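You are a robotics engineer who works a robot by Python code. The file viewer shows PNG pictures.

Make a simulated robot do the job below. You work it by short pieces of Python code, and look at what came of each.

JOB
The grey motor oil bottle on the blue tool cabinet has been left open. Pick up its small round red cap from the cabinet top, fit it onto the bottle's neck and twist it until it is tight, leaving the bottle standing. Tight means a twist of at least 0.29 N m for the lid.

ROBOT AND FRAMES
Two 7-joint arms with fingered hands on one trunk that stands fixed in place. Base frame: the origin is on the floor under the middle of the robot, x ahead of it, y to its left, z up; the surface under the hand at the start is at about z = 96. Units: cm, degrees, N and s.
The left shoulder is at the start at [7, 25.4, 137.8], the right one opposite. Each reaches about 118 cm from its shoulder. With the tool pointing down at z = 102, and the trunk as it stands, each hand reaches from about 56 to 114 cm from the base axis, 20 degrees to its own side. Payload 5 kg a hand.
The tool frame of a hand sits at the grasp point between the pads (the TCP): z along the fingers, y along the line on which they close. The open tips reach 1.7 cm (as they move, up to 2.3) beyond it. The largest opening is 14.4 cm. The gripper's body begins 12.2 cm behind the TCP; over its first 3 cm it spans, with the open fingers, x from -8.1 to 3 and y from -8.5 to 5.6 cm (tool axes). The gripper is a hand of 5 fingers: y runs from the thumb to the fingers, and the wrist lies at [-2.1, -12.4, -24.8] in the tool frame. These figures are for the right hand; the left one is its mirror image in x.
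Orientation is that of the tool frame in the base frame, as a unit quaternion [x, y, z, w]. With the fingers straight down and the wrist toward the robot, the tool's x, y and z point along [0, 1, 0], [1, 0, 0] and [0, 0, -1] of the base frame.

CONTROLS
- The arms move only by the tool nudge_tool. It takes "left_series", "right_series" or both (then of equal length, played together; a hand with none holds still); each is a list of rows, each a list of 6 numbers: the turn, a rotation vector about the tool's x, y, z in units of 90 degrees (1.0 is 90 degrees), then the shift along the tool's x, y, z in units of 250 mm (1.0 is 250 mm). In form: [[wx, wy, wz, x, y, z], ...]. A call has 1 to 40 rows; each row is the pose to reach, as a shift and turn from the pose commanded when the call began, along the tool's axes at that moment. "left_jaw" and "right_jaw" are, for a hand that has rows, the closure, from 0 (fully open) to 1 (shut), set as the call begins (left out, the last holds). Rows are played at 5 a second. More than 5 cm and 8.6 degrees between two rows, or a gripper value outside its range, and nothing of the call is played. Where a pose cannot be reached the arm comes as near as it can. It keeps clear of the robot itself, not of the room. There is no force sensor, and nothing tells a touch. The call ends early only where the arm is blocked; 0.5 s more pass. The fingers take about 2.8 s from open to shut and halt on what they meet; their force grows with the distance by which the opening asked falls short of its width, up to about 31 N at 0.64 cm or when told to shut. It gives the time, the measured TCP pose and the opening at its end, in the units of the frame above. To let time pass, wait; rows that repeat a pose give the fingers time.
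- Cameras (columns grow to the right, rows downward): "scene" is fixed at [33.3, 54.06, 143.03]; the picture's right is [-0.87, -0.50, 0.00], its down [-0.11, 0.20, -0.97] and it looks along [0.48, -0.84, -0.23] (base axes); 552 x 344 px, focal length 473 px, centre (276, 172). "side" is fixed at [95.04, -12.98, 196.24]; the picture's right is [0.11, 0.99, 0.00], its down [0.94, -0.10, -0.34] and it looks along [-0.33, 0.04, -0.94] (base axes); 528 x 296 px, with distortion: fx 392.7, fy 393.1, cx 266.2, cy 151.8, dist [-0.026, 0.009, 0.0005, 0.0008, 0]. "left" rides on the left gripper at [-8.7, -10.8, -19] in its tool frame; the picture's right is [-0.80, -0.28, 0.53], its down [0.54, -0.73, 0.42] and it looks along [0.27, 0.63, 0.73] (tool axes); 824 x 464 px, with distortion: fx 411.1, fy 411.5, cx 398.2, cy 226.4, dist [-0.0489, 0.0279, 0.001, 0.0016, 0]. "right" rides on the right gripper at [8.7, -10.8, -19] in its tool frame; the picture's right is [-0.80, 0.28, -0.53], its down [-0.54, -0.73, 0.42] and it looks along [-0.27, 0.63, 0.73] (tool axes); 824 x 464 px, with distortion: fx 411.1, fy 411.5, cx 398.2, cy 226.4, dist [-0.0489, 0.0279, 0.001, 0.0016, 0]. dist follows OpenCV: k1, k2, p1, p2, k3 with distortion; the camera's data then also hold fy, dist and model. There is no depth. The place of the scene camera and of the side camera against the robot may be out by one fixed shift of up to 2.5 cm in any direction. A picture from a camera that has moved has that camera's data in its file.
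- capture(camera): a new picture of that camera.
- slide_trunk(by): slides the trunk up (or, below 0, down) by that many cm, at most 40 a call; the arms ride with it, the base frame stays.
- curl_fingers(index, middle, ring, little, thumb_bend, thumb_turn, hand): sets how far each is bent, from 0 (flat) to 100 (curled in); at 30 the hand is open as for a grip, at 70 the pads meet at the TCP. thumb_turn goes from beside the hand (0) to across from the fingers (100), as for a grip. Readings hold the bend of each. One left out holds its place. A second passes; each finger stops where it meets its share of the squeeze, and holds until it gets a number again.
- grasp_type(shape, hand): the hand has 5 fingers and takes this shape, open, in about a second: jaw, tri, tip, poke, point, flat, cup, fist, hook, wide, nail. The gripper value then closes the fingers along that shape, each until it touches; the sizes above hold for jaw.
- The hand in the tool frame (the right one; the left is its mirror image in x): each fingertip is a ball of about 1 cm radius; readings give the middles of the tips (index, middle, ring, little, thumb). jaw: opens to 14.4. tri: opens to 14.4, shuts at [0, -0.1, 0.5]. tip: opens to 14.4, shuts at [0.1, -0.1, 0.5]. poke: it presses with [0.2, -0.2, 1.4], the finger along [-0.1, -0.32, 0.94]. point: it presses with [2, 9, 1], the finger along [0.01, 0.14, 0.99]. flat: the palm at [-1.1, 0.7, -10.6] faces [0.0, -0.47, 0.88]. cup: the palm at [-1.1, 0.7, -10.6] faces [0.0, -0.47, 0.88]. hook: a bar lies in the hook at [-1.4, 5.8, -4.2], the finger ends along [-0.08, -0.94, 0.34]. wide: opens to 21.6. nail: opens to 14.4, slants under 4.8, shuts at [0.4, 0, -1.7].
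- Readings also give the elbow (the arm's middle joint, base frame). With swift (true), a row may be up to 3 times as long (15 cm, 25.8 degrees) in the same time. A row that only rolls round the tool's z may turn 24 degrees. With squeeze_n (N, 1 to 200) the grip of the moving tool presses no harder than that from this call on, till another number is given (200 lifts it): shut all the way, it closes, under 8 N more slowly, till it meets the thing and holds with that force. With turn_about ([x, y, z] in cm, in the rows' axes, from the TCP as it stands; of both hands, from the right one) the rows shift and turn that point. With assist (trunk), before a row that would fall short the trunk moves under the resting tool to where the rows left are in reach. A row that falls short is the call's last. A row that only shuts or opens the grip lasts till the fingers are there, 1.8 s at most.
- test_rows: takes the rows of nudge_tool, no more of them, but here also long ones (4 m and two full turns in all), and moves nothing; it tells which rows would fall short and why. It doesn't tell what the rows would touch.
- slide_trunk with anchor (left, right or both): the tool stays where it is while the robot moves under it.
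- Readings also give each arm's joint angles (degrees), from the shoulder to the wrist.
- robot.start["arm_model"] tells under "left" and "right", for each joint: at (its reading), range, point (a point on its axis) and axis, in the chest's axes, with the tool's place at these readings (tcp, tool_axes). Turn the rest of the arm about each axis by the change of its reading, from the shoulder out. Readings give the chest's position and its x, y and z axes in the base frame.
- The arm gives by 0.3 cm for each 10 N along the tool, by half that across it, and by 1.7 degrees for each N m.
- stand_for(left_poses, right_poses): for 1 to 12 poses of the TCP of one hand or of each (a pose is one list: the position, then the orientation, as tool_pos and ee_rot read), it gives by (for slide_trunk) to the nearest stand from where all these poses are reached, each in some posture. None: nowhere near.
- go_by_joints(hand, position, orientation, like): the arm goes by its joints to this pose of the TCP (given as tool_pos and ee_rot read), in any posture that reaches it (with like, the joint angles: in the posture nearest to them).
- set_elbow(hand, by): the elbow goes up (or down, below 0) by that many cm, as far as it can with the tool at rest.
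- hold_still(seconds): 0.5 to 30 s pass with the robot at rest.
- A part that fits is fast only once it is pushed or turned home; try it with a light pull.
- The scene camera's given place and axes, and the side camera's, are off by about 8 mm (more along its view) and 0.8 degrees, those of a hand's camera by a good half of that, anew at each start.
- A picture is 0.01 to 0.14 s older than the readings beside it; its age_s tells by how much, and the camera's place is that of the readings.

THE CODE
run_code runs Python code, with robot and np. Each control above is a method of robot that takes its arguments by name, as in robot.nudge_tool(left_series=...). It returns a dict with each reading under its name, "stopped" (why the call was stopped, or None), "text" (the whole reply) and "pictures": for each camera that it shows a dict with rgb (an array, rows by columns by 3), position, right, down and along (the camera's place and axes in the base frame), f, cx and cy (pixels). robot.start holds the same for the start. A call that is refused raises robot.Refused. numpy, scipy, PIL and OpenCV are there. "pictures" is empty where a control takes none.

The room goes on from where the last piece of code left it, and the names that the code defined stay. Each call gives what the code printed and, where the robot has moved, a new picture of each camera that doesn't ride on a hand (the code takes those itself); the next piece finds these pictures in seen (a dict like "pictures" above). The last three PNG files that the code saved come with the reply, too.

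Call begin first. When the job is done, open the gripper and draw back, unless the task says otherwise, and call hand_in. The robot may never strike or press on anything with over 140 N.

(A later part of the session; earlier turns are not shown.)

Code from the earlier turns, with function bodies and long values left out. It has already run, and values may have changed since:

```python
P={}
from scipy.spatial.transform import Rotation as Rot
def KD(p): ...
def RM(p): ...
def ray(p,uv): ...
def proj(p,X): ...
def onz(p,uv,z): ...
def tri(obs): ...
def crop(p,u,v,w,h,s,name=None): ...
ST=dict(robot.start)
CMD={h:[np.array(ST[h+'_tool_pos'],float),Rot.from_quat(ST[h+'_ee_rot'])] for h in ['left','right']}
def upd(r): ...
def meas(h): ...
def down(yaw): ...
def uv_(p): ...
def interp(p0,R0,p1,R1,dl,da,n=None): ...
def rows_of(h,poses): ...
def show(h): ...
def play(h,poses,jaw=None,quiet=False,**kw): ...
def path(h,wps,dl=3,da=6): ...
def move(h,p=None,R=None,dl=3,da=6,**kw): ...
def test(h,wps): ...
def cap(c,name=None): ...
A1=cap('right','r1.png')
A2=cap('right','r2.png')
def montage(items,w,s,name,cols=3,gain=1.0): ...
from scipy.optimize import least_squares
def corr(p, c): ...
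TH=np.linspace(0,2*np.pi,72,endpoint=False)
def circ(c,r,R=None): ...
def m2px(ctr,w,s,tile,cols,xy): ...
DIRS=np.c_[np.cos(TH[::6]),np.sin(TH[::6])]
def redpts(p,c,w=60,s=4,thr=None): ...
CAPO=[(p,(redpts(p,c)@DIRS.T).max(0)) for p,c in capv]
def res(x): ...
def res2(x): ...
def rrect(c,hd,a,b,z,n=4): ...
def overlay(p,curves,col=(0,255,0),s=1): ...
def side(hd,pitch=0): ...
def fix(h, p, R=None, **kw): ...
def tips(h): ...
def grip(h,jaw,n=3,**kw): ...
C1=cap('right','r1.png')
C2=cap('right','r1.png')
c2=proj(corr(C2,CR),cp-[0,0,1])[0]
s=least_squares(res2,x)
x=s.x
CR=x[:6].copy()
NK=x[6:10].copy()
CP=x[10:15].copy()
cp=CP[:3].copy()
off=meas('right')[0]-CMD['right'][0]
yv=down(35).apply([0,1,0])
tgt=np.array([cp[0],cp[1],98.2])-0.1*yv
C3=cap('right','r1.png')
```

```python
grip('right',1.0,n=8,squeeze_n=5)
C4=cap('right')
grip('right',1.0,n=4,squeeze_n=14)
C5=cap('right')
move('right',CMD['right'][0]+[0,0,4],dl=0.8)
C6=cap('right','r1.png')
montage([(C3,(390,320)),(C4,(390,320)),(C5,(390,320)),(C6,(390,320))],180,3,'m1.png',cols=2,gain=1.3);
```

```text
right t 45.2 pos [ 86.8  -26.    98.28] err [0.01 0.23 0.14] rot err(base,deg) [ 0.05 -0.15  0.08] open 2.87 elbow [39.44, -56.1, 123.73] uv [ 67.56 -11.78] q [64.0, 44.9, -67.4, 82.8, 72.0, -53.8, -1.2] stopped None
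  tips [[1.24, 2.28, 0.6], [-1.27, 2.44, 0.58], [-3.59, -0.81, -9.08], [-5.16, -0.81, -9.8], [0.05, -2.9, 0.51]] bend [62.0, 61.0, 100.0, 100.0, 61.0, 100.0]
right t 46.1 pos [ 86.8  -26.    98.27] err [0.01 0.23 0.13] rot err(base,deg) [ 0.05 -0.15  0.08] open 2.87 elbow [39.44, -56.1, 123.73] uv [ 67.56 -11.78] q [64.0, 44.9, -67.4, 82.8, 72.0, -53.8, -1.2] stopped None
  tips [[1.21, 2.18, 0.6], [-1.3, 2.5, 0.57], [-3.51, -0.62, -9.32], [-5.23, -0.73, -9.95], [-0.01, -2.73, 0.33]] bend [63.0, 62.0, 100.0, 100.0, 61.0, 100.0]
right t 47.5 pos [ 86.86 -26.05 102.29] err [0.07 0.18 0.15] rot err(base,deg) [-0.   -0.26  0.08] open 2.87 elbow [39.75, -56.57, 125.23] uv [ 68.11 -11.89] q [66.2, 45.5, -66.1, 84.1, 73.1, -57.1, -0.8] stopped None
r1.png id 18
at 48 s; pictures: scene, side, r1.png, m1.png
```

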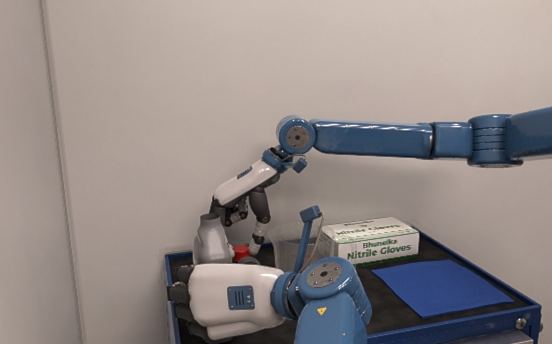

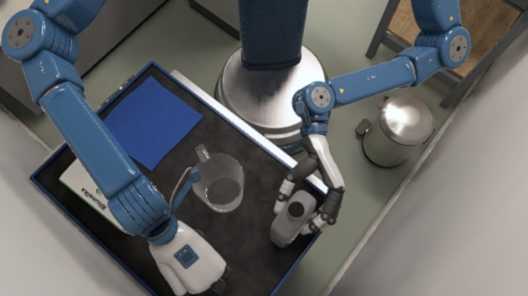

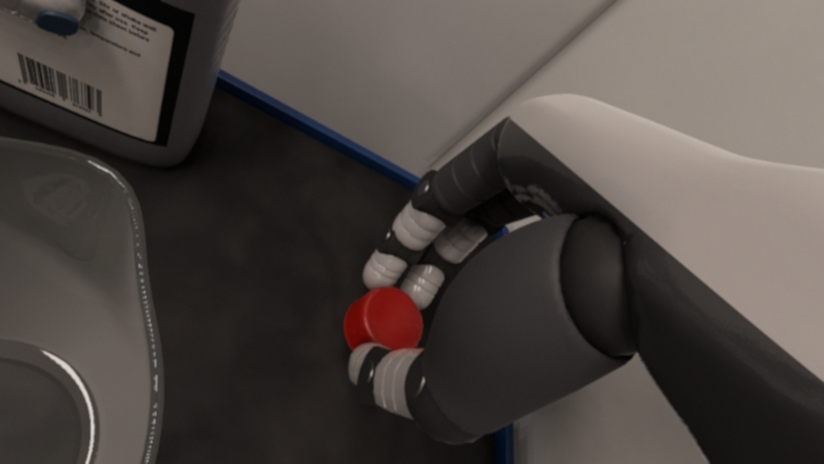

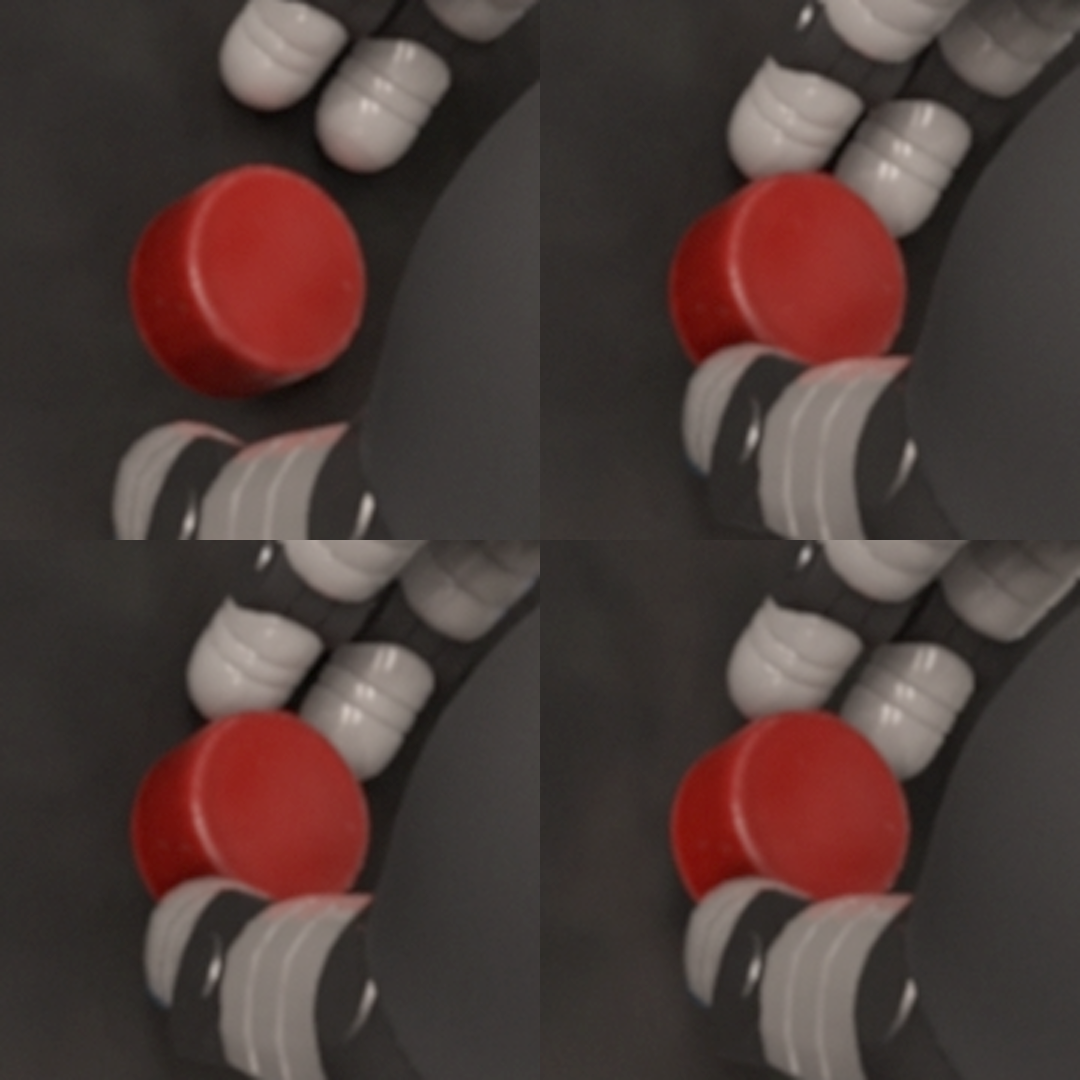

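```python
def capmodel(c,R=None,r=None,h=None):
    r=CP[3] if r is None else r;h=CP[4] if h is None else h
    X=np.r_[circ([0,0,0],r-.1),circ([0,0,-.15],r),circ([0,0,-h],r)]
    return np.array(c)+(X if R is None else R.apply(X))
def inhand(p,zt=-0.3,use=None):
    D=np.c_[np.cos(TH[::3]),np.sin(TH[::3])]
    D=D[(D[:,1]<0.3)]
    pts=redpts(p,(385,310),w=100); pts=pts[pts[:,1]<343]
    b=(pts@D.T).max(0);tp,tR=p['tool'];q=corr(p,CR)
    def f(v):
        return (proj(q,capmodel(tp+tR.apply([v[0],v[1],zt])))@D.T).max(0)-b
    s=least_squares(f,[0,0]);return s.x,s.fun
tp,tR=C3['tool'];print('from the table fit',tR.inv().apply(cp-tp))
for p in (C3,C4,C5,C6): print(*inhand(p))
move('right',CMD['right'][0]+[0,0,22],dl=2.5)
off=meas('right')[0]-CMD['right'][0]
move('right',np.array([NK[0],NK[1],124.5])-off,down(85),dl=2.5,da=5)
D1=cap('right','r1.png');D1l=cap('left','l1.png')
print(*inhand(D1))
```

```text
from the table fit [-0.09 -0.   -0.29]
[-0.19 -0.11] [ 0.43  0.58  0.27  0.24 -0.06  0.14  0.27 -0.12  0.25  0.21  0.01 -0.2  -0.16 -0.11  0.19]
[-0.21 -0.21] [ 0.31  0.39  0.35  0.31  0.25  0.35  0.53 -1.2  -0.07  0.53 -0.01  0.01  0.3   0.19 -0.  ]
[-0.26 -0.16] [ 0.11  0.49  0.31  0.07  0.18  0.17  0.77 -1.04  0.05  0.52 -0.18 -0.07  0.18  0.18  0.02]
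[-0.42 -0.2 ] [-0.13  0.29  0.33  0.08  0.01 -0.09  0.2  -0.9   0.32  0.56 -0.01 -0.08  0.16  0.06 -0.16]
right t 49.8 pos [ 86.66 -25.99 124.26] err [-0.13  0.24  0.12] rot err(base,deg) [ 0.1  -0.05 -0.03] open 0.0 elbow [42.33, -55.99, 134.51] uv [69.52 -9.66] q [80.6, 44.7, -61.1, 84.7, 79.4, -73.9, 1.4] stopped None
right t 52.4 pos [ 79.77  -6.49 124.72] err [0.   0.02 0.34] rot err(base,deg) [-0.12 -0.11 -0.16] open 0.0 elbow [49.18, -44.92, 133.83] uv [66.54  3.01] q [81.8, 28.5, -60.2, 78.7, 98.9, -83.7, -35.8] stopped None
r1.png id 19
l1.png id 20
Traceback (most recent call last):
  File "code22", line 20, in <module>
    print(*inhand(D1))
           ~~~~~~^^^^
  File "code22", line 9, in inhand
    pts=redpts(p,(385,310),w=100); pts=pts[pts[:,1]<343]
  File "code8", line 29, in redpts
    cn=max(cs,key=cv2.contourArea)[:,0,:].astype(float)
       ~~~^^^^^^^^^^^^^^^^^^^^^^^^
ValueError: max() iterable argument is empty
at 52 s; pictures: scene, side, r1.png, l1.png
```

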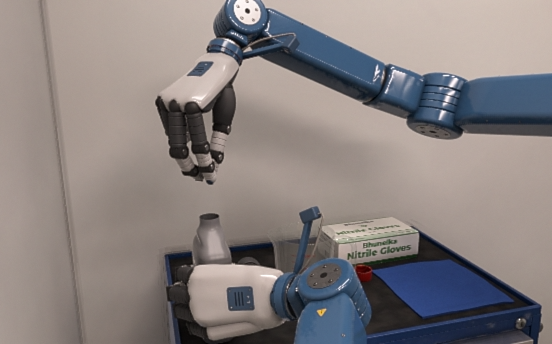

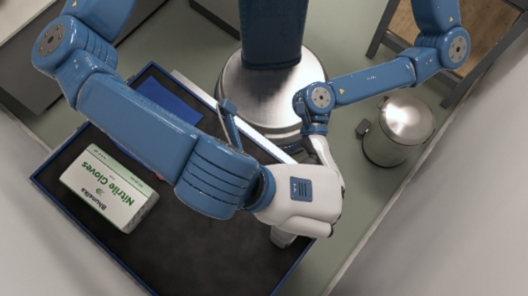

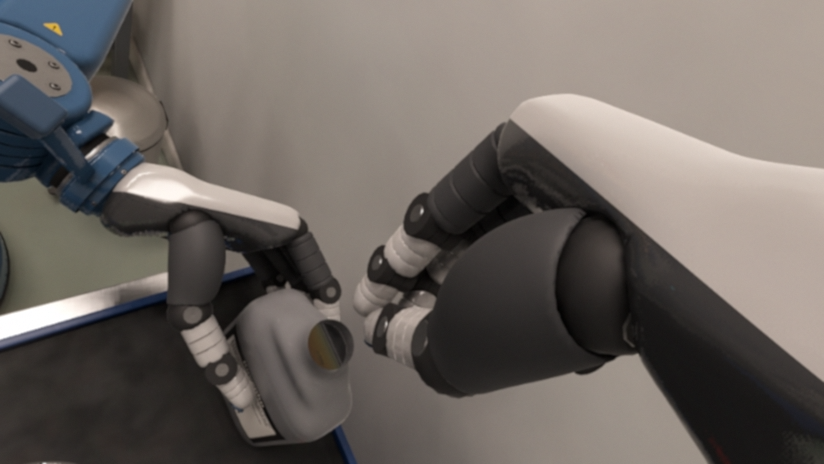

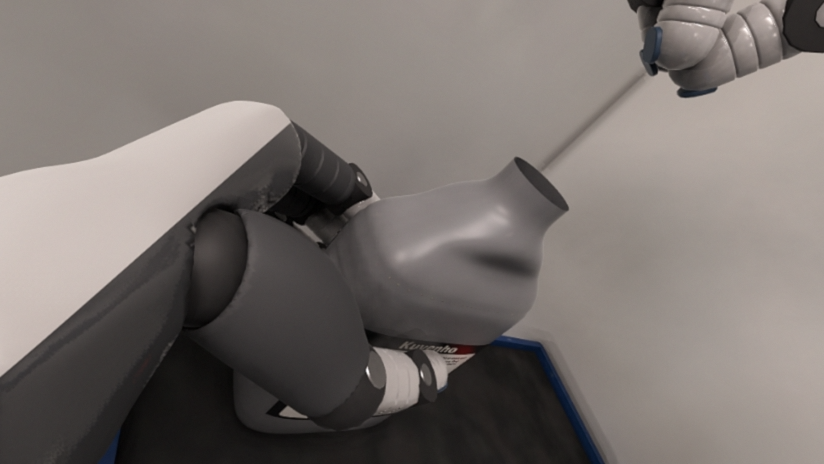

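```python
print(ST['left_opening'],ST['left_fingertips'],ST['right_fingertips'])
crop(seen['scene'],363,272,100,70,8,'m1.png')
print(onz(seen['scene'],(363.5,268),98.5),onz(seen['side'],(160,178),98))
move('right',(76,-22,130),down(40),jaw=0.3)
move('right',(68,-34,128),down(20))
E1=cap('right','r1.png')
```

```text
4.56 [[-0.92, 3.33, 0.64], [1.6, 3.39, 0.59], [3.85, 3.22, 0.02], [5.99, 3.14, -1.82], [-0.11, -3.94, 0.41]] [[1.23, 0.48, 0.43], [-1.25, 0.56, 0.46], [-3.48, -0.57, -9.3], [-5.17, -0.72, -10.07], [0.0, -0.68, 0.34]]
m1.png origin 313 237 scale 8
[ 64.5  -39.41  98.5 ] [ 64.41 -37.41  98.  ]
right t 54.4 pos [ 76.1  -21.93 130.12] err [0.1  0.07 0.12] rot err(base,deg) [ 0.27 -0.51 -0.31] open 9.9 elbow [39.17, -59.1, 136.42] uv [ 69.49 -14.09] q [83.6, 49.9, -59.6, 101.6, 83.8, -78.7, 10.1] stopped None
right t 55.9 pos [ 68.1  -33.9  128.13] err [0.1  0.1  0.13] rot err(base,deg) [ 0.12 -0.23 -0.3 ] open 9.91 elbow [27.59, -67.81, 136.63] uv [ 67.46 -28.44] q [80.2, 67.8, -57.9, 116.4, 79.5, -79.0, 27.3] stopped None
r1.png id 21
at 56 s; pictures: scene, side, m1.png, r1.png
```

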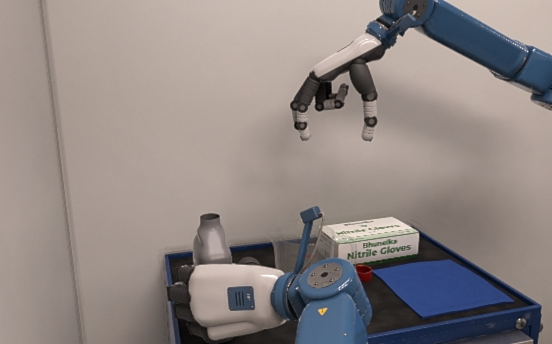

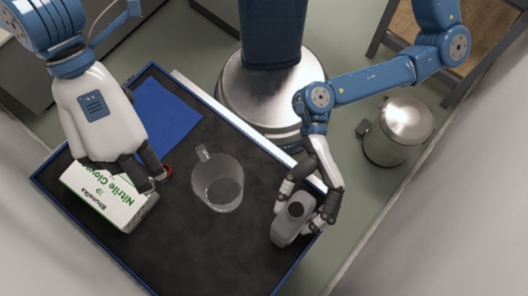

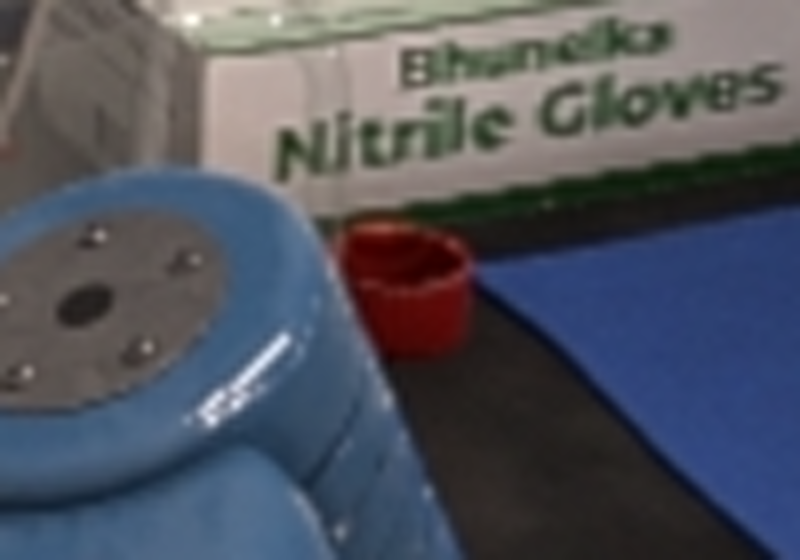

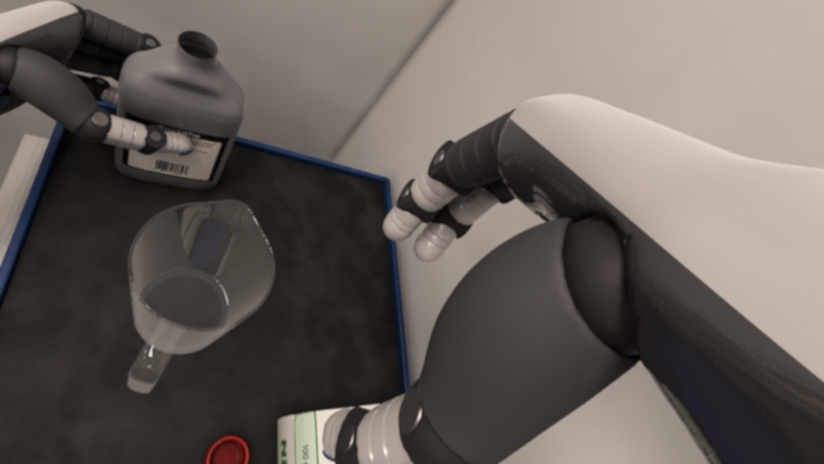

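```python
upd(robot.grasp_type(shape='tip',hand='right'))
move('right',(60,-40,120),down(20),jaw=0.58)
print(ST['right_fingertips'],ST['right_bend'])
E2=cap('right','r1.png');Es=cap('scene')
move('right',(58,-42,118),down(60))
E3=cap('right','r2.png');Es2=cap('scene')
montage([(Es,proj(Es,(58,-40,128))[0]),(Es2,proj(Es2,(56,-42,126))[0])],140,5,'m1.png',cols=2,gain=1.3);
```

```text
right t 58.3 pos [ 59.9 -39.7 120.1] err [-0.1  0.3  0.1] rot err(base,deg) [-0.07 -0.09 -0.21] open 6.76 elbow [14.66, -71.68, 137.66] uv [ 61.05 -40.32] q [70.0, 84.6, -59.1, 126.9, 80.3, -65.5, 24.2] stopped None
[[-0.02, 4.15, 0.56], [-1.23, -0.49, -6.67], [-3.53, -1.04, -7.85], [-5.09, -1.1, -8.74], [-0.01, -4.55, 0.42]] [52.0, 93.0, 95.0, 96.0, 50.0, 100.0]
r1.png id 22
right t 60.4 pos [ 58.03 -41.86 118.34] err [0.03 0.14 0.34] rot err(base,deg) [-0.09 -0.33 -0.02] open 6.05 elbow [14.11, -71.84, 137.11] uv [ 60.78 -40.82] q [66.2, 85.0, -58.1, 115.7, 110.4, -65.9, -32.7] stopped None
r2.png id 24
at 60 s; pictures: scene, side, r1.png, r2.png, m1.png
```

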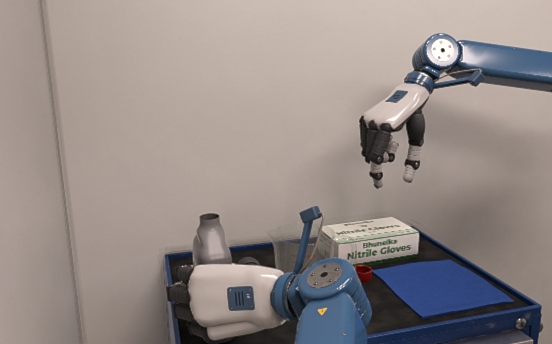

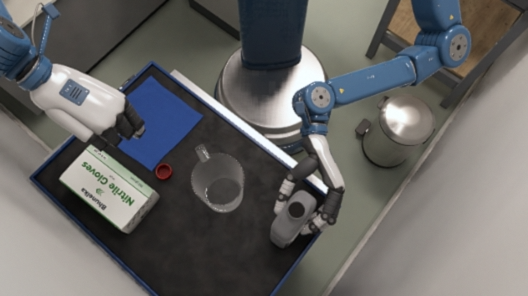

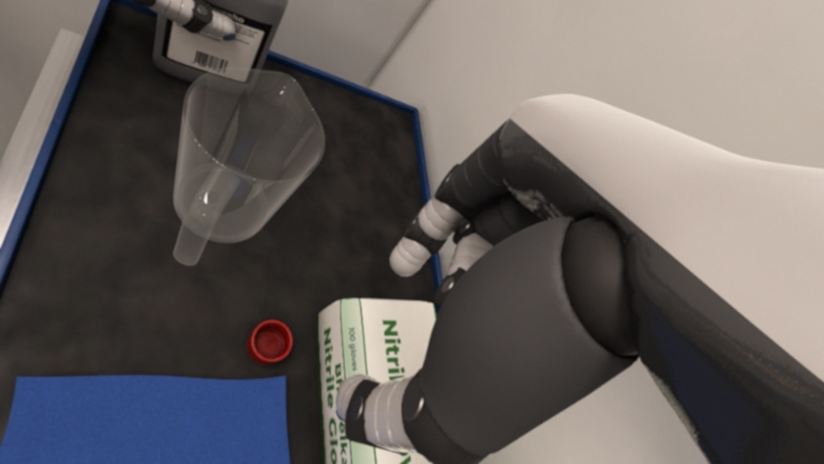

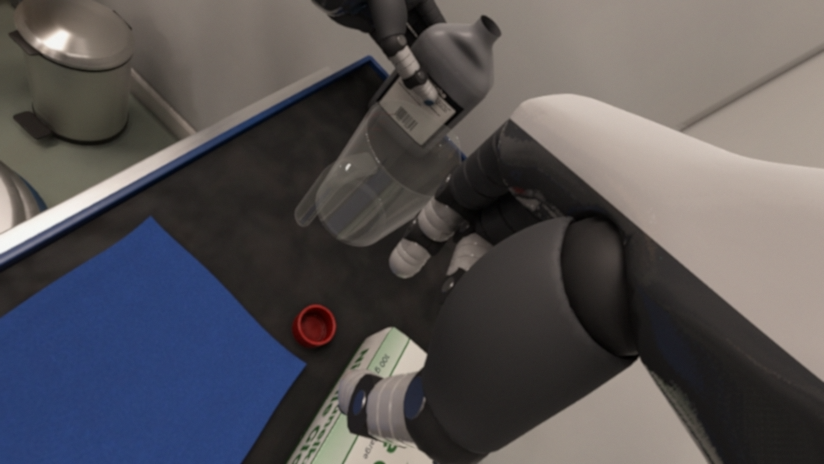

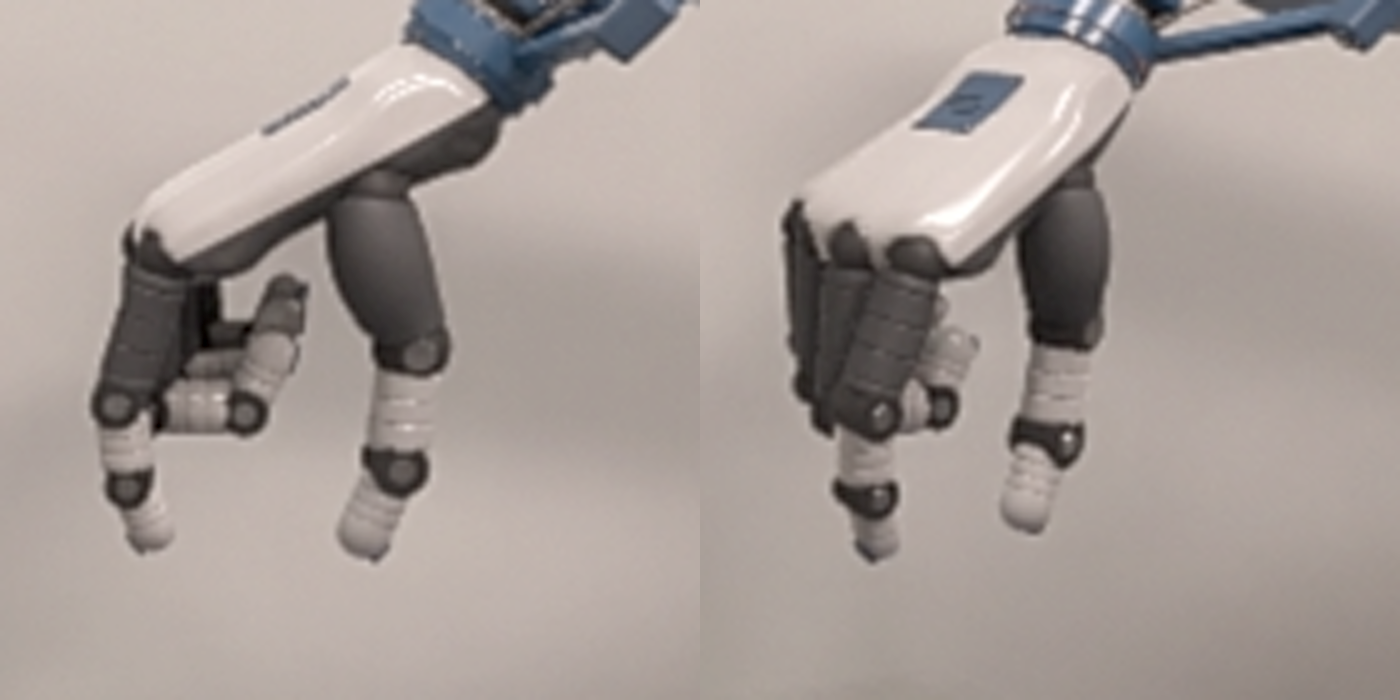

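```python
def fitcap(obs,x0,R=None,fixz=None):
    # obs: (picture, centre px, window); x0: centre of the cap's body
    O=[(corr(p,CR) if p['cam']=='right' else p,(redpts(p,c,w=w,thr=30)@DIRS.T).max(0)) for p,c,w in obs]
    def f(v):
        c=np.array([v[0],v[1],v[2] if fixz is None else fixz])
        X=c+(R or Rot.identity()).apply(capmodel([0,0,CP[4]/2]))
        return np.concatenate([(proj(q,X)@DIRS.T).max(0)-b for q,b in O])
    s=least_squares(f,x0,loss='soft_l1');print('cap centre',s.x,'rms',np.sqrt(np.mean(s.fun**2)));return s.x
FL=Rot.from_euler('x',180,degrees=True)
cc=fitcap([(E2,(271,341),70),(E3,(314,326),70)],[63.5,-36.5,97.5],FL)
cc=fitcap([(E2,(271,341),70),(E3,(314,326),70)],[63.5,-36.5,97.5],FL,fixz=97.45);cc[2]=97.45
print('cap uv',uv_(cc))
e1,e2,e3=[corr(p,CR) for p in (E1,E2,E3)]
for nm,ob in [('box top corner',[(e2,(341,298)),(e3,(392,326))]),('box foot corner',[(e2,(319,313)),(e3,(368,336))]),('handle low end',[(e1,(140,385)),(e2,(186,258)),(e3,(304,219))]),('handle top',[(e1,(147,365)),(e2,(207,200)),(e3,(348,168))]),('cloth c1',[(e2,(286,376)),(e3,(306,364))]),('cloth c2',[(e2,(17,377)),(e3,(152,216))])]:
    X,e=tri(ob);print(nm,X,'uv',uv_(X),e)
for uv in [(378,188),(508,290),(380,428),(247,318)]: print('cloth',uv_(onz(P['side'],np.array(uv)/2.5,96.5)))
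print('side cam cap',uv_(onz(seen['side'],(163.5,171.5),98)))
def tilt(yaw,t): return down(yaw)*Rot.from_euler('y',-t,degrees=True)
def xy(u,v,z): return np.array([(u+v)/2**.5,(v-u)/2**.5,z])
w=xy(63,10,98.5)
for yaw in (45,60):
    test('right',[(w+[0,0,5],tilt(yaw,20)),(w,tilt(yaw,55)),(w,tilt(yaw,-35))])
```

```text
cap centre [ 62.55 -37.28  97.37] rms 1.0163888442053892
cap centre [ 62.51 -37.29  97.5 ] rms 1.0226375019755574
cap uv [70.57 17.84 97.45]
box top corner [ 69.13 -38.73 101.92] uv [ 76.27  21.5  101.92] [0.02, 0.02]
box foot corner [ 68.74 -38.67  97.27] uv [75.95 21.26 97.27] [0.13, 0.13]
handle low end [ 61.24 -26.19  99.54] uv [61.82 24.79 99.54] [0.18, 0.12, 0.3]
handle top [ 61.31 -26.06 110.11] uv [ 61.78  24.92 110.11] [0.3, 0.22, 0.37]
cloth c1 [ 61.85 -40.93  96.24] uv [72.68 14.79 96.24] [0.05, 0.05]
cloth c2 [ 47.2  -26.19  96.55] uv [51.89 14.85 96.55] [0.11, 0.11]
cloth [51.18 -5.13 96.5 ]
cloth [51.41 15.43 96.5 ]
cloth [71.92 15.53 96.5 ]
cloth [72.08 -4.97 96.5 ]
side cam cap [70.15 18.58 98.  ]
9 rows: right hand would fall short: row 3, 4, 5 (row 3: joint 4 at its end (1 is at the shoulder); short by 1.5 cm and 11.0 degrees; another posture of the arm reaches the last pose; with assist the robot looks for a place from which the rows are in reach)
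right fingertips at the last pose, as now bent (base frame): [[54.3, -34.2, 98.1], [54.7, -41.1, 103.4], [56.2, -43.3, 103.1], [57.3, -44.7, 102.9], [48.5, -40.1, 98.3]]
9 rows: right hand would fall short: row 4 (row 4: joint 4 at its end (1 is at the shoulder); short by 2.0 cm and 15.0 degrees; another posture of the arm reaches the last pose; with assist the robot looks for a place from which the rows are in reach)
right fingertips at the last pose, as now bent (base frame): [[53.4, -33.6, 98.1], [55.6, -40.2, 103.4], [57.6, -41.9, 103.1], [59.0, -43.0, 102.9], [49.4, -40.8, 98.3]]
at 60 s; pictures: scene, side
```

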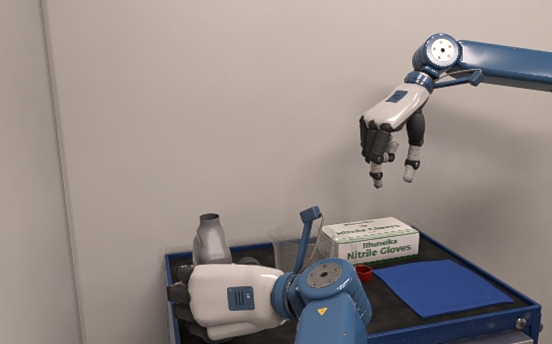

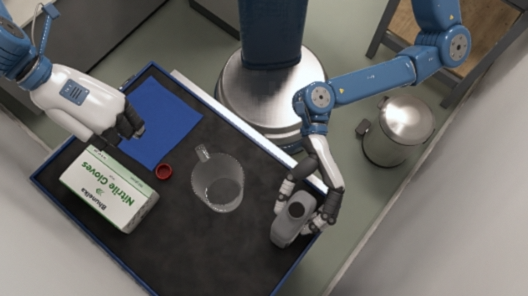

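```python
PIN=np.array([0,-0.15,0.5])   # pinch point in the tool frame
def at(c,R): return (np.array(c)-R.apply(PIN),R)
def swing(c,yaw,t0,t1,step=5):
    n=int(np.ceil(abs(t1-t0)/step)); return [at(c,tilt(yaw,t)) for t in np.linspace(t0,t1,n+1)[1:]]
W=np.array([47.5,-36,99.3])
for yaw in (70,80,90):
    r=test('right',[at(cc+[0,0,8],tilt(yaw,46)),at(cc,tilt(yaw,46)),at(W,tilt(yaw,46)),at(W,tilt(yaw,0)),at(W,tilt(yaw,-44)),at(W,tilt(yaw,0)),at(W,tilt(yaw,46))])
print(uv_(W))
```

```text
18 rows: right hand would fall short: row 6, 7, 18 (row 6: joint 4 at its end (1 is at the shoulder); short by 2.8 cm and 0.0 degrees; the last pose is in reach with the trunk moved by 5.0 cm; with assist the robot looks for a place from which the rows are in reach)
right fingertips at the last pose, as now bent (base frame): [[49.1, -31.9, 99.3], [43.3, -34.7, 105.2], [43.8, -35.4, 107.7], [44.2, -35.7, 109.5], [46.1, -39.6, 99.5]]
18 rows: every row is in reach
right fingertips at the last pose, as now bent (base frame): [[48.4, -31.7, 99.3], [43.2, -35.4, 105.2], [43.8, -36.0, 107.7], [44.2, -36.3, 109.5], [46.8, -39.8, 99.5]]
18 rows: every row is in reach
right fingertips at the last pose, as now bent (base frame): [[47.6, -31.6, 99.3], [43.2, -36.2, 105.2], [43.9, -36.7, 107.7], [44.4, -36.9, 109.5], [47.5, -39.9, 99.5]]
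[59.04  8.13 99.3 ]
at 60 s; pictures: scene, side
```

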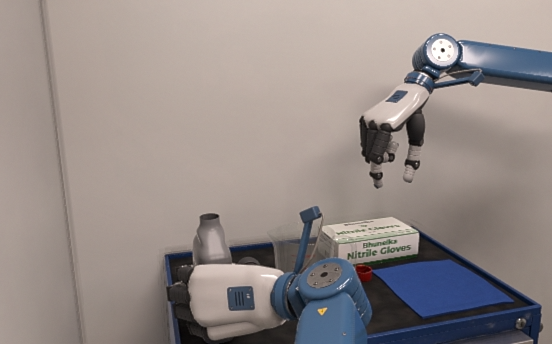

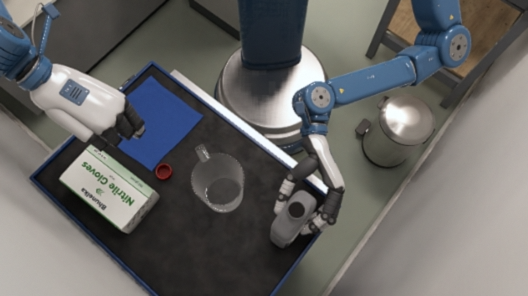

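```python
YW=85
def goto(h,p,R,**kw):
    off=meas(h)[0]-CMD[h][0]
    return move(h,np.array(p)-off,R,**kw)
goto('right',*at(cc+[-3,0,17],tilt(YW,46)),dl=2.5,da=5)
goto('right',*at(cc+[0,0,5],tilt(YW,46)),dl=2)
F1=cap('right','r1.png')
c1=proj(corr(F1,CR),cc)[0];print(c1)
cc2=fitcap([(E2,(271,341),70),(E3,(314,326),70),(F1,c1,110)],cc,FL)
print(tips('right'))
```

```text
right t 63.0 pos [ 59.13 -37.09 114.68] err [-0.01  0.15  0.22] rot err(base,deg) [-0.07 -0.45  0.12] open 6.04 elbow [6.02, -72.24, 140.15] uv [ 55.34 -46.82] q [58.8, 96.5, -67.8, 135.0, 89.2, -24.7, -64.1] stopped None
right t 64.9 pos [ 62.39 -37.08 102.68] err [0.21 0.18 0.11] rot err(base,deg) [ 0.2  -0.32  0.11] open 6.04 elbow [11.63, -72.17, 135.86] uv [ 59.26 -42.81] q [50.2, 88.3, -73.6, 126.9, 75.4, -15.5, -61.3] stopped None
r1.png id 26
[305.08 305.01]
cap centre [ 62.63 -37.28  97.21] rms 0.9632370083517505
[[ 63.22 -33.   102.25]
 [ 58.39 -37.25 108.18]
 [ 59.01 -37.83 110.67]
 [ 59.5  -37.97 112.39]
 [ 62.33 -41.25 102.42]]
at 65 s; pictures: scene, side, r1.png
```

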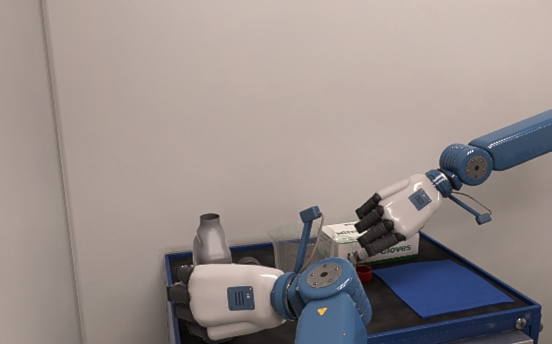

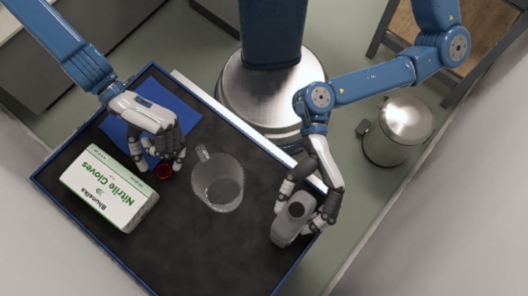

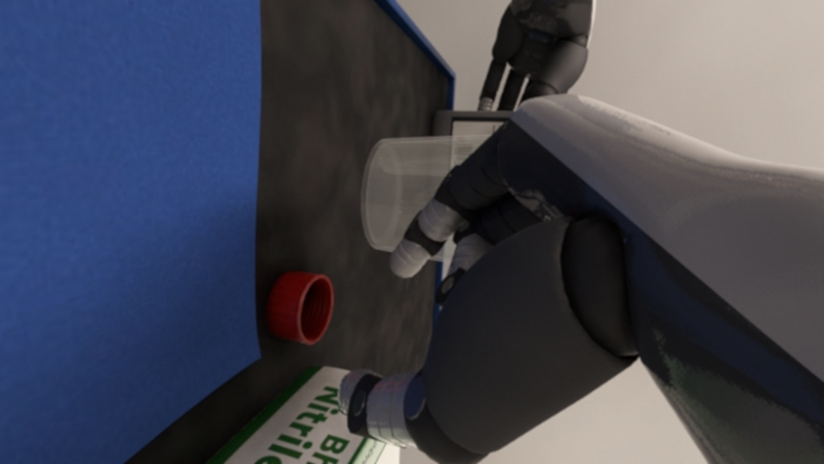

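```python
O=[(corr(p,CR),(redpts(p,c,w=w,thr=24)@DIRS.T).max(0)) for p,c,w in [(E2,(271,341),70),(E3,(314,326),70),(F1,c1,110)]]
def f(v):
    X=v[:3]+FL.apply(capmodel([0,0,v[4]/2],r=v[3],h=v[4]))
    return np.concatenate([(proj(q,X)@DIRS.T).max(0)-b for q,b in O])
s=least_squares(f,np.r_[cc2,2,2.2]);print(s.x,s.fun)
cc=s.x[:3].copy()
tg=np.r_[cc[:2],97.5]
goto('right',*at(tg+[0,0,1.5],tilt(YW,46)),dl=1)
goto('right',*at(tg,tilt(YW,46)),dl=0.7)
F2=cap('right','r1.png')
c2=proj(corr(F2,CR),cc)[0]
fitcap([(E2,(271,341),70),(E3,(314,326),70),(F1,c1,110),(F2,c2,110)],cc,FL)
print(tips('right'))
```

```text
[ 62.64 -37.29  97.19   2.07   2.04] [ 0.71  0.12 -0.81  0.36 -0.85 -1.42 -1.2  -0.65 -1.26 -0.43  0.29  0.79 -0.69 -1.11 -1.74  0.55  0.18 -0.12  0.16  0.51 -0.3   0.06  0.12 -0.18 -0.02 -0.26
 -0.13 -0.23  1.65  0.56 -0.25 -0.55  0.17  1.85  0.95  0.17]
right t 66.0 pos [ 62.22 -37.14  99.43] err [0.14 0.15 0.19] rot err(base,deg) [ 0.2  -0.32  0.11] open 6.04 elbow [11.92, -72.12, 134.54] uv [ 59.43 -42.57] q [47.5, 86.8, -75.0, 125.2, 70.4, -12.5, -59.0] stopped None
right t 67.1 pos [ 62.23 -36.97  97.73] err [0.07 0.29 0.07] rot err(base,deg) [ 0.2  -0.32  0.11] open 6.04 elbow [12.22, -71.99, 134.03] uv [ 59.55 -42.26] q [46.1, 85.8, -75.3, 124.2, 67.2, -11.5, -56.9] stopped None
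r1.png id 27
cap centre [ 62.56 -37.32  97.37] rms 1.661250700354083
[[ 63.06 -32.89  97.3 ]
 [ 58.23 -37.14 103.23]
 [ 58.85 -37.72 105.72]
 [ 59.34 -37.86 107.44]
 [ 62.17 -41.14  97.47]]
at 67 s; pictures: scene, side, r1.png
```

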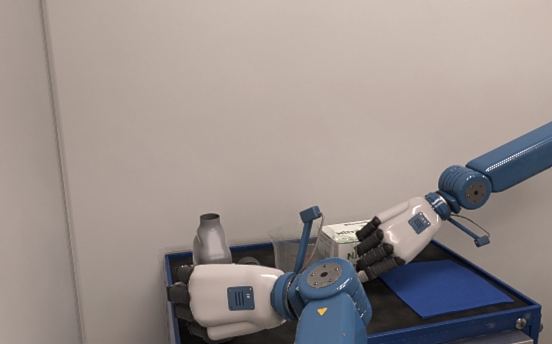

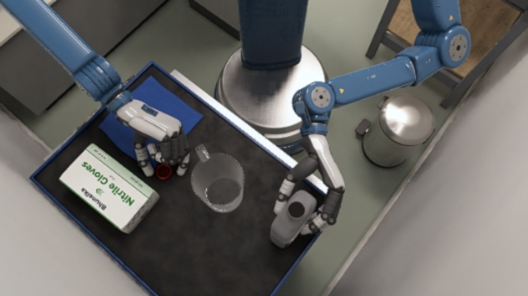

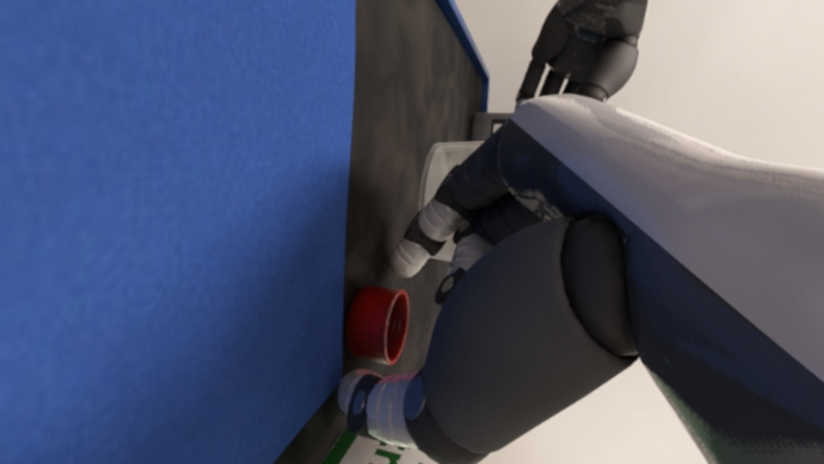

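```python
print(proj(corr(F2,CR),tips('right')[[0,4]]),proj(corr(F2,CR),cc))
move('right',CMD['right'][0]+[0,-0.25,0])
grip('right',1.0,n=8,squeeze_n=5)
F3=cap('right')
move('right',CMD['right'][0]+[0,0,1.5],dl=0.5)
F4=cap('right')
upd(robot.hold_still(seconds=3))
F5=cap('right','r1.png');show('right');print(ST['right_fingertips'])
montage([(F2,(385,325)),(F3,(385,325)),(F4,(385,325)),(F5,(385,325))],180,3,'m1.png',cols=2,gain=1.5);
```

```text
[[400.58 260.77]
 [358.25 390.21]] [[377.19 322.29]]
right t 67.6 pos [ 62.28 -37.32  97.89] err [0.12 0.19 0.23] rot err(base,deg) [ 0.2  -0.32  0.11] open 6.04 elbow [12.71, -71.89, 134.18] uv [ 59.82 -41.85] q [46.4, 86.1, -75.6, 124.0, 69.7, -11.2, -59.4] stopped None
right t 70.6 pos [ 62.29 -37.31  97.88] err [0.13 0.2  0.22] rot err(base,deg) [ 0.2  -0.32  0.11] open 3.11 elbow [12.71, -71.89, 134.18] uv [ 59.82 -41.85] q [46.4, 86.1, -75.6, 124.0, 69.5, -11.3, -59.3] stopped None
  tips [[0.03, 2.51, 0.56], [-1.22, -0.34, -8.1], [-3.61, -0.81, -8.96], [-5.15, -0.86, -9.87], [-0.01, -3.1, 0.4]] bend [61.0, 100.0, 100.0, 100.0, 60.0, 100.0]
right t 71.6 pos [ 62.27 -37.56  99.41] err [ 0.11 -0.05  0.25] rot err(base,deg) [ 0.2  -0.21  0.11] open 3.11 elbow [11.94, -71.7, 134.9] uv [ 59.14 -42.26] q [47.4, 86.9, -74.8, 124.9, 72.2, -12.5, -60.8] stopped None
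r1.png id 30
right t 74.6 pos [ 62.28 -37.57  99.4 ] err [ 0.12 -0.06  0.24] rot err(base,deg) [ 0.2  -0.32  0.11] open 3.11 elbow [11.94, -71.7, 134.9] uv [ 59.14 -42.26] q [47.4, 86.9, -74.8, 124.9, 72.2, -12.5, -60.8] stopped None
[[0.03, 2.51, 0.56], [-1.22, -0.34, -8.1], [-3.61, -0.81, -8.96], [-5.15, -0.86, -9.87], [-0.01, -3.1, 0.4]]
at 75 s; pictures: scene, side, r1.png, m1.png
```

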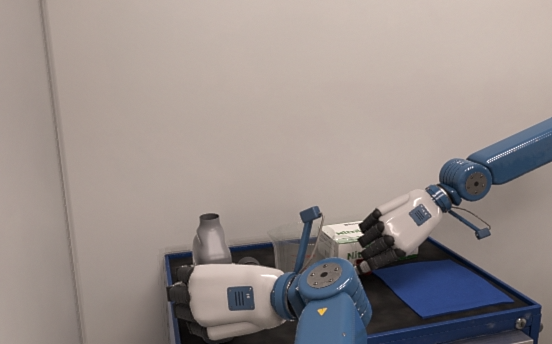

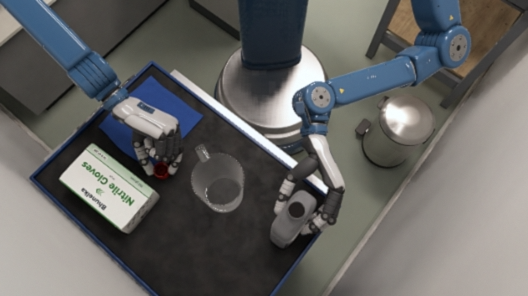

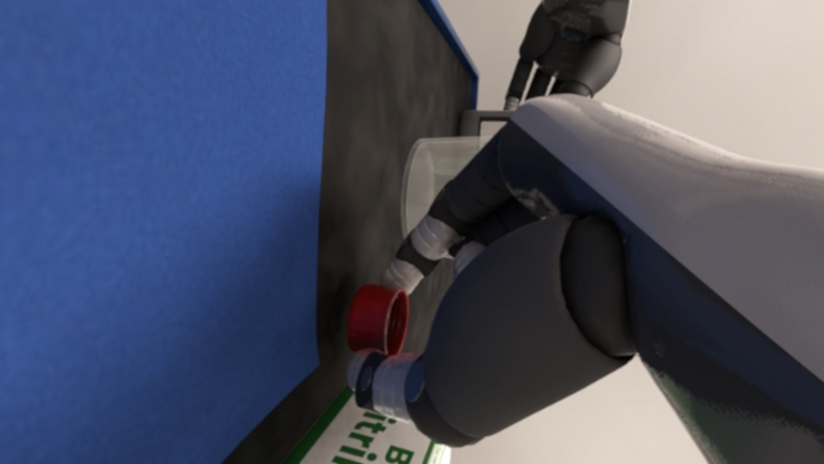

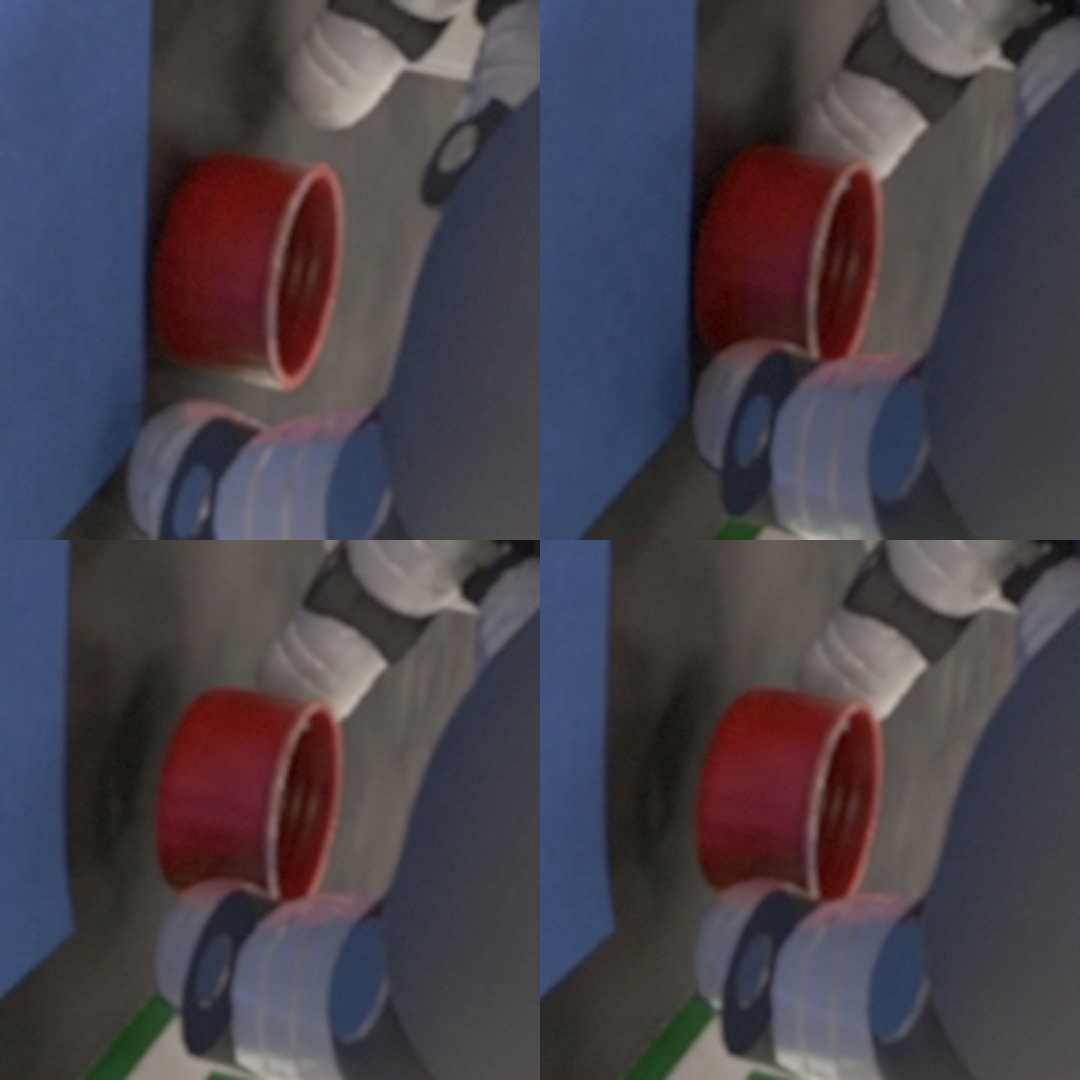

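```python
PIN=np.array([0,-0.3,0.48])
W=np.array([47.5,-36,99.8])
goto('right',*at(W,tilt(YW,46)),dl=1.2)
F6=cap('right')
def swing_to(c,t0,t1,step=4,**kw):
    off=meas('right')[0]-CMD['right'][0]
    return play('right',[(p-off,R) for p,R in swing(c,YW,t0,t1,step)],**kw)
swing_to(W,46,0)
F7=cap('right')
swing_to(W+[0,0,0.3],0,-30)
F8=cap('right','r1.png')
montage([(F5,(385,325)),(F6,(385,325)),(F7,(385,325)),(F8,(385,325))],180,3,'m1.png',cols=2,gain=1.5);
```

```text
right t 77.7 pos [ 47.08 -35.25 100.03] err [0.02 0.36 0.14] rot err(base,deg) [ 0.13 -0.36 -0.05] open 3.11 elbow [1.93, -71.82, 140.6] uv [ 52.15 -49.42] q [59.2, 101.1, -98.8, 142.3, 15.9, -8.5, -12.2] stopped None
right t 80.8 pos [ 47.72 -35.84 100.35] err [0.21 0.22 0.21] rot err(base,deg) [ 0.1  -0.35 -0.16] open 3.12 elbow [12.48, -71.78, 133.39] uv [ 59.58 -41.93] q [28.7, 84.4, -44.0, 123.8, 108.4, -56.9, -58.7] stopped None
right t 82.9 pos [ 47.49 -35.85 100.56] err [-0.06  0.09  0.25] rot err(base,deg) [-0.09 -0.17 -0.2 ] open 3.12 elbow [21.38, -67.83, 124.18] uv [ 63.08 -32.85] q [37.4, 67.9, -46.4, 104.7, 117.3, -87.3, -46.7] stopped None
r1.png id 33
at 83 s; pictures: scene, side, r1.png, m1.png
```

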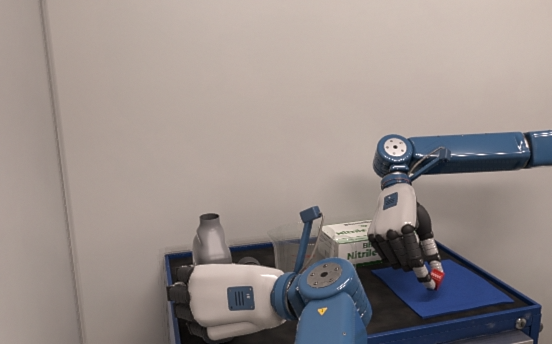

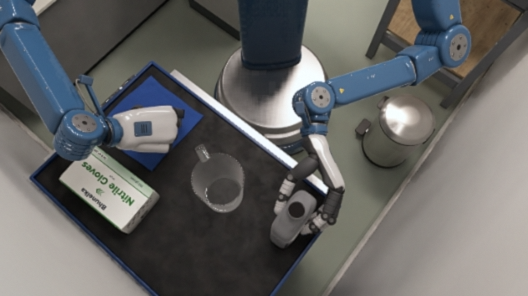

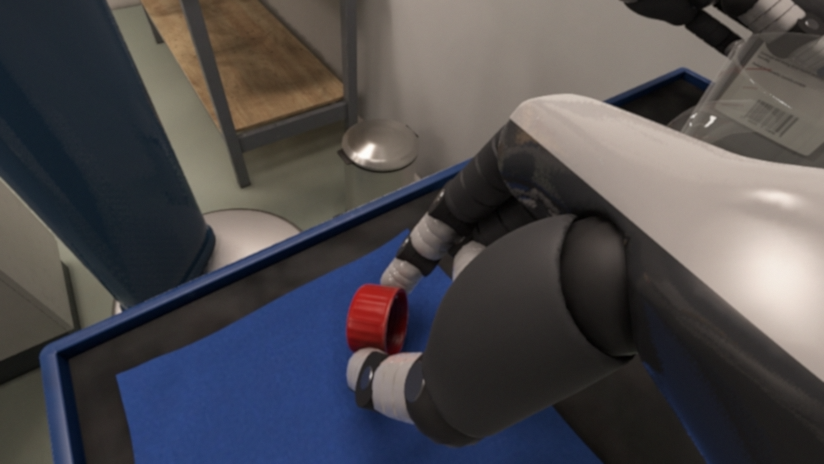

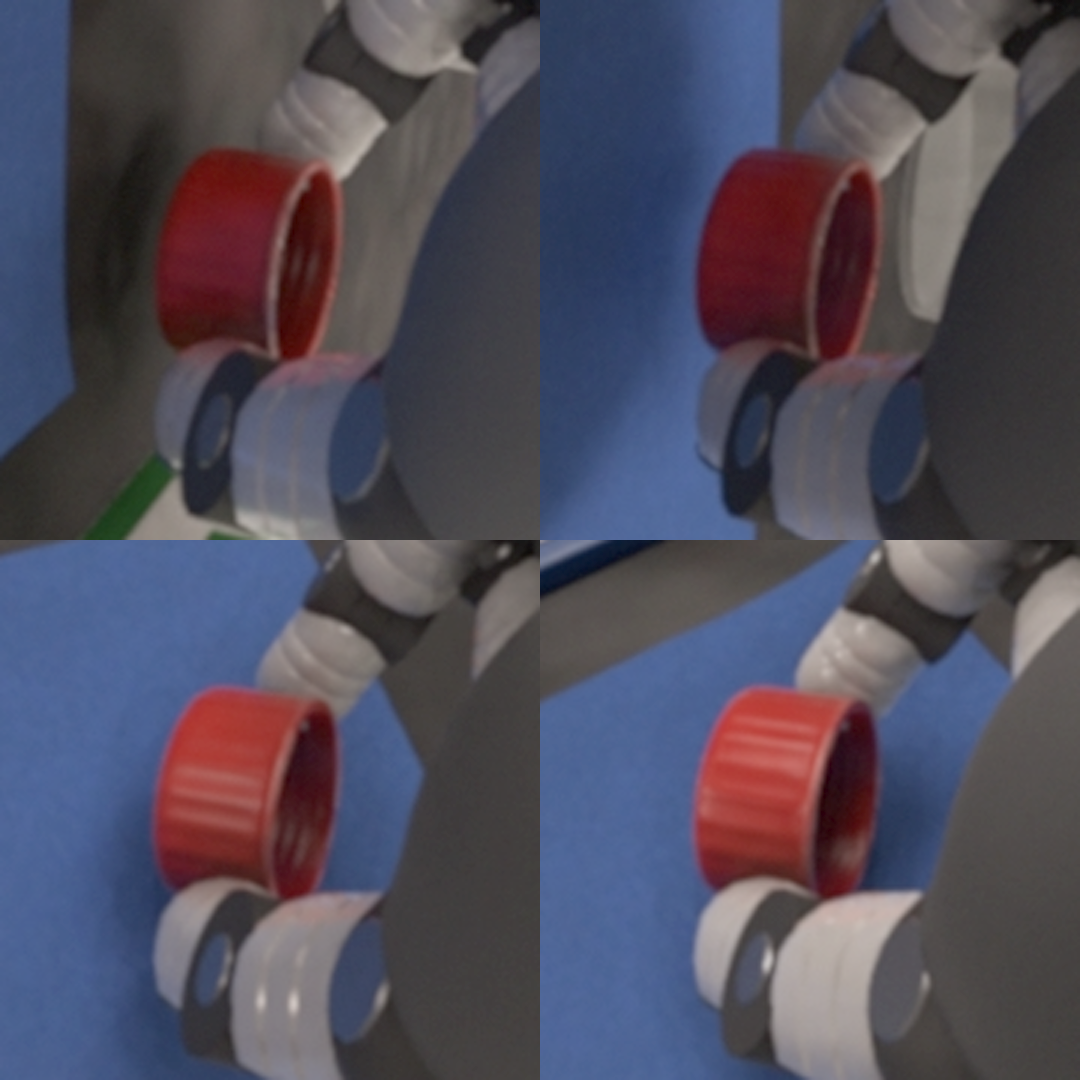

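```python
swing_to(W,-30,-44)
goto('right',*at([W[0],W[1],98.9],tilt(YW,-44)),dl=0.5)
F9=cap('right','r1.png');Fs=cap('scene')
crop(Fs,410,255,140,110,7,'m1.png')
print(tips('right'))
print(tri([(corr(F8,CR),(116,374)),(corr(F9,CR),(116,374))])[1])
X,e=tri([(e2,(286,376)),(e3,(306,364)),(corr(F1,CR),(261,358))]);print('cloth corner',X,e)
```

```text
right t 84.1 pos [ 48.   -35.55 100.03] err [0.08 0.27 0.14] rot err(base,deg) [-0.18 -0.26 -0.  ] open 3.12 elbow [24.77, -65.18, 120.92] uv [ 63.6  -28.57] q [40.0, 61.2, -49.3, 94.4, 121.4, -97.6, -42.0] stopped None
right t 84.8 pos [ 47.85 -35.79  99.18] err [0.07 0.21 0.07] rot err(base,deg) [-0.28 -0.15  0.04] open 3.12 elbow [24.75, -64.98, 120.59] uv [ 63.45 -28.45] q [39.5, 61.1, -49.4, 94.1, 120.8, -97.3, -42.6] stopped None
r1.png id 34
m1.png origin 340 200 scale 7
[[ 47.6  -33.34  98.82]
 [ 54.29 -36.67 104.18]
 [ 56.56 -37.34 103.15]
 [ 58.29 -37.54 102.74]
 [ 47.31 -38.86  98.9 ]]
[0.13, 0.13]
cloth corner [ 61.71 -40.95  96.67] [0.09, 0.06, 0.04]
at 85 s; pictures: scene, side, r1.png, m1.png
```

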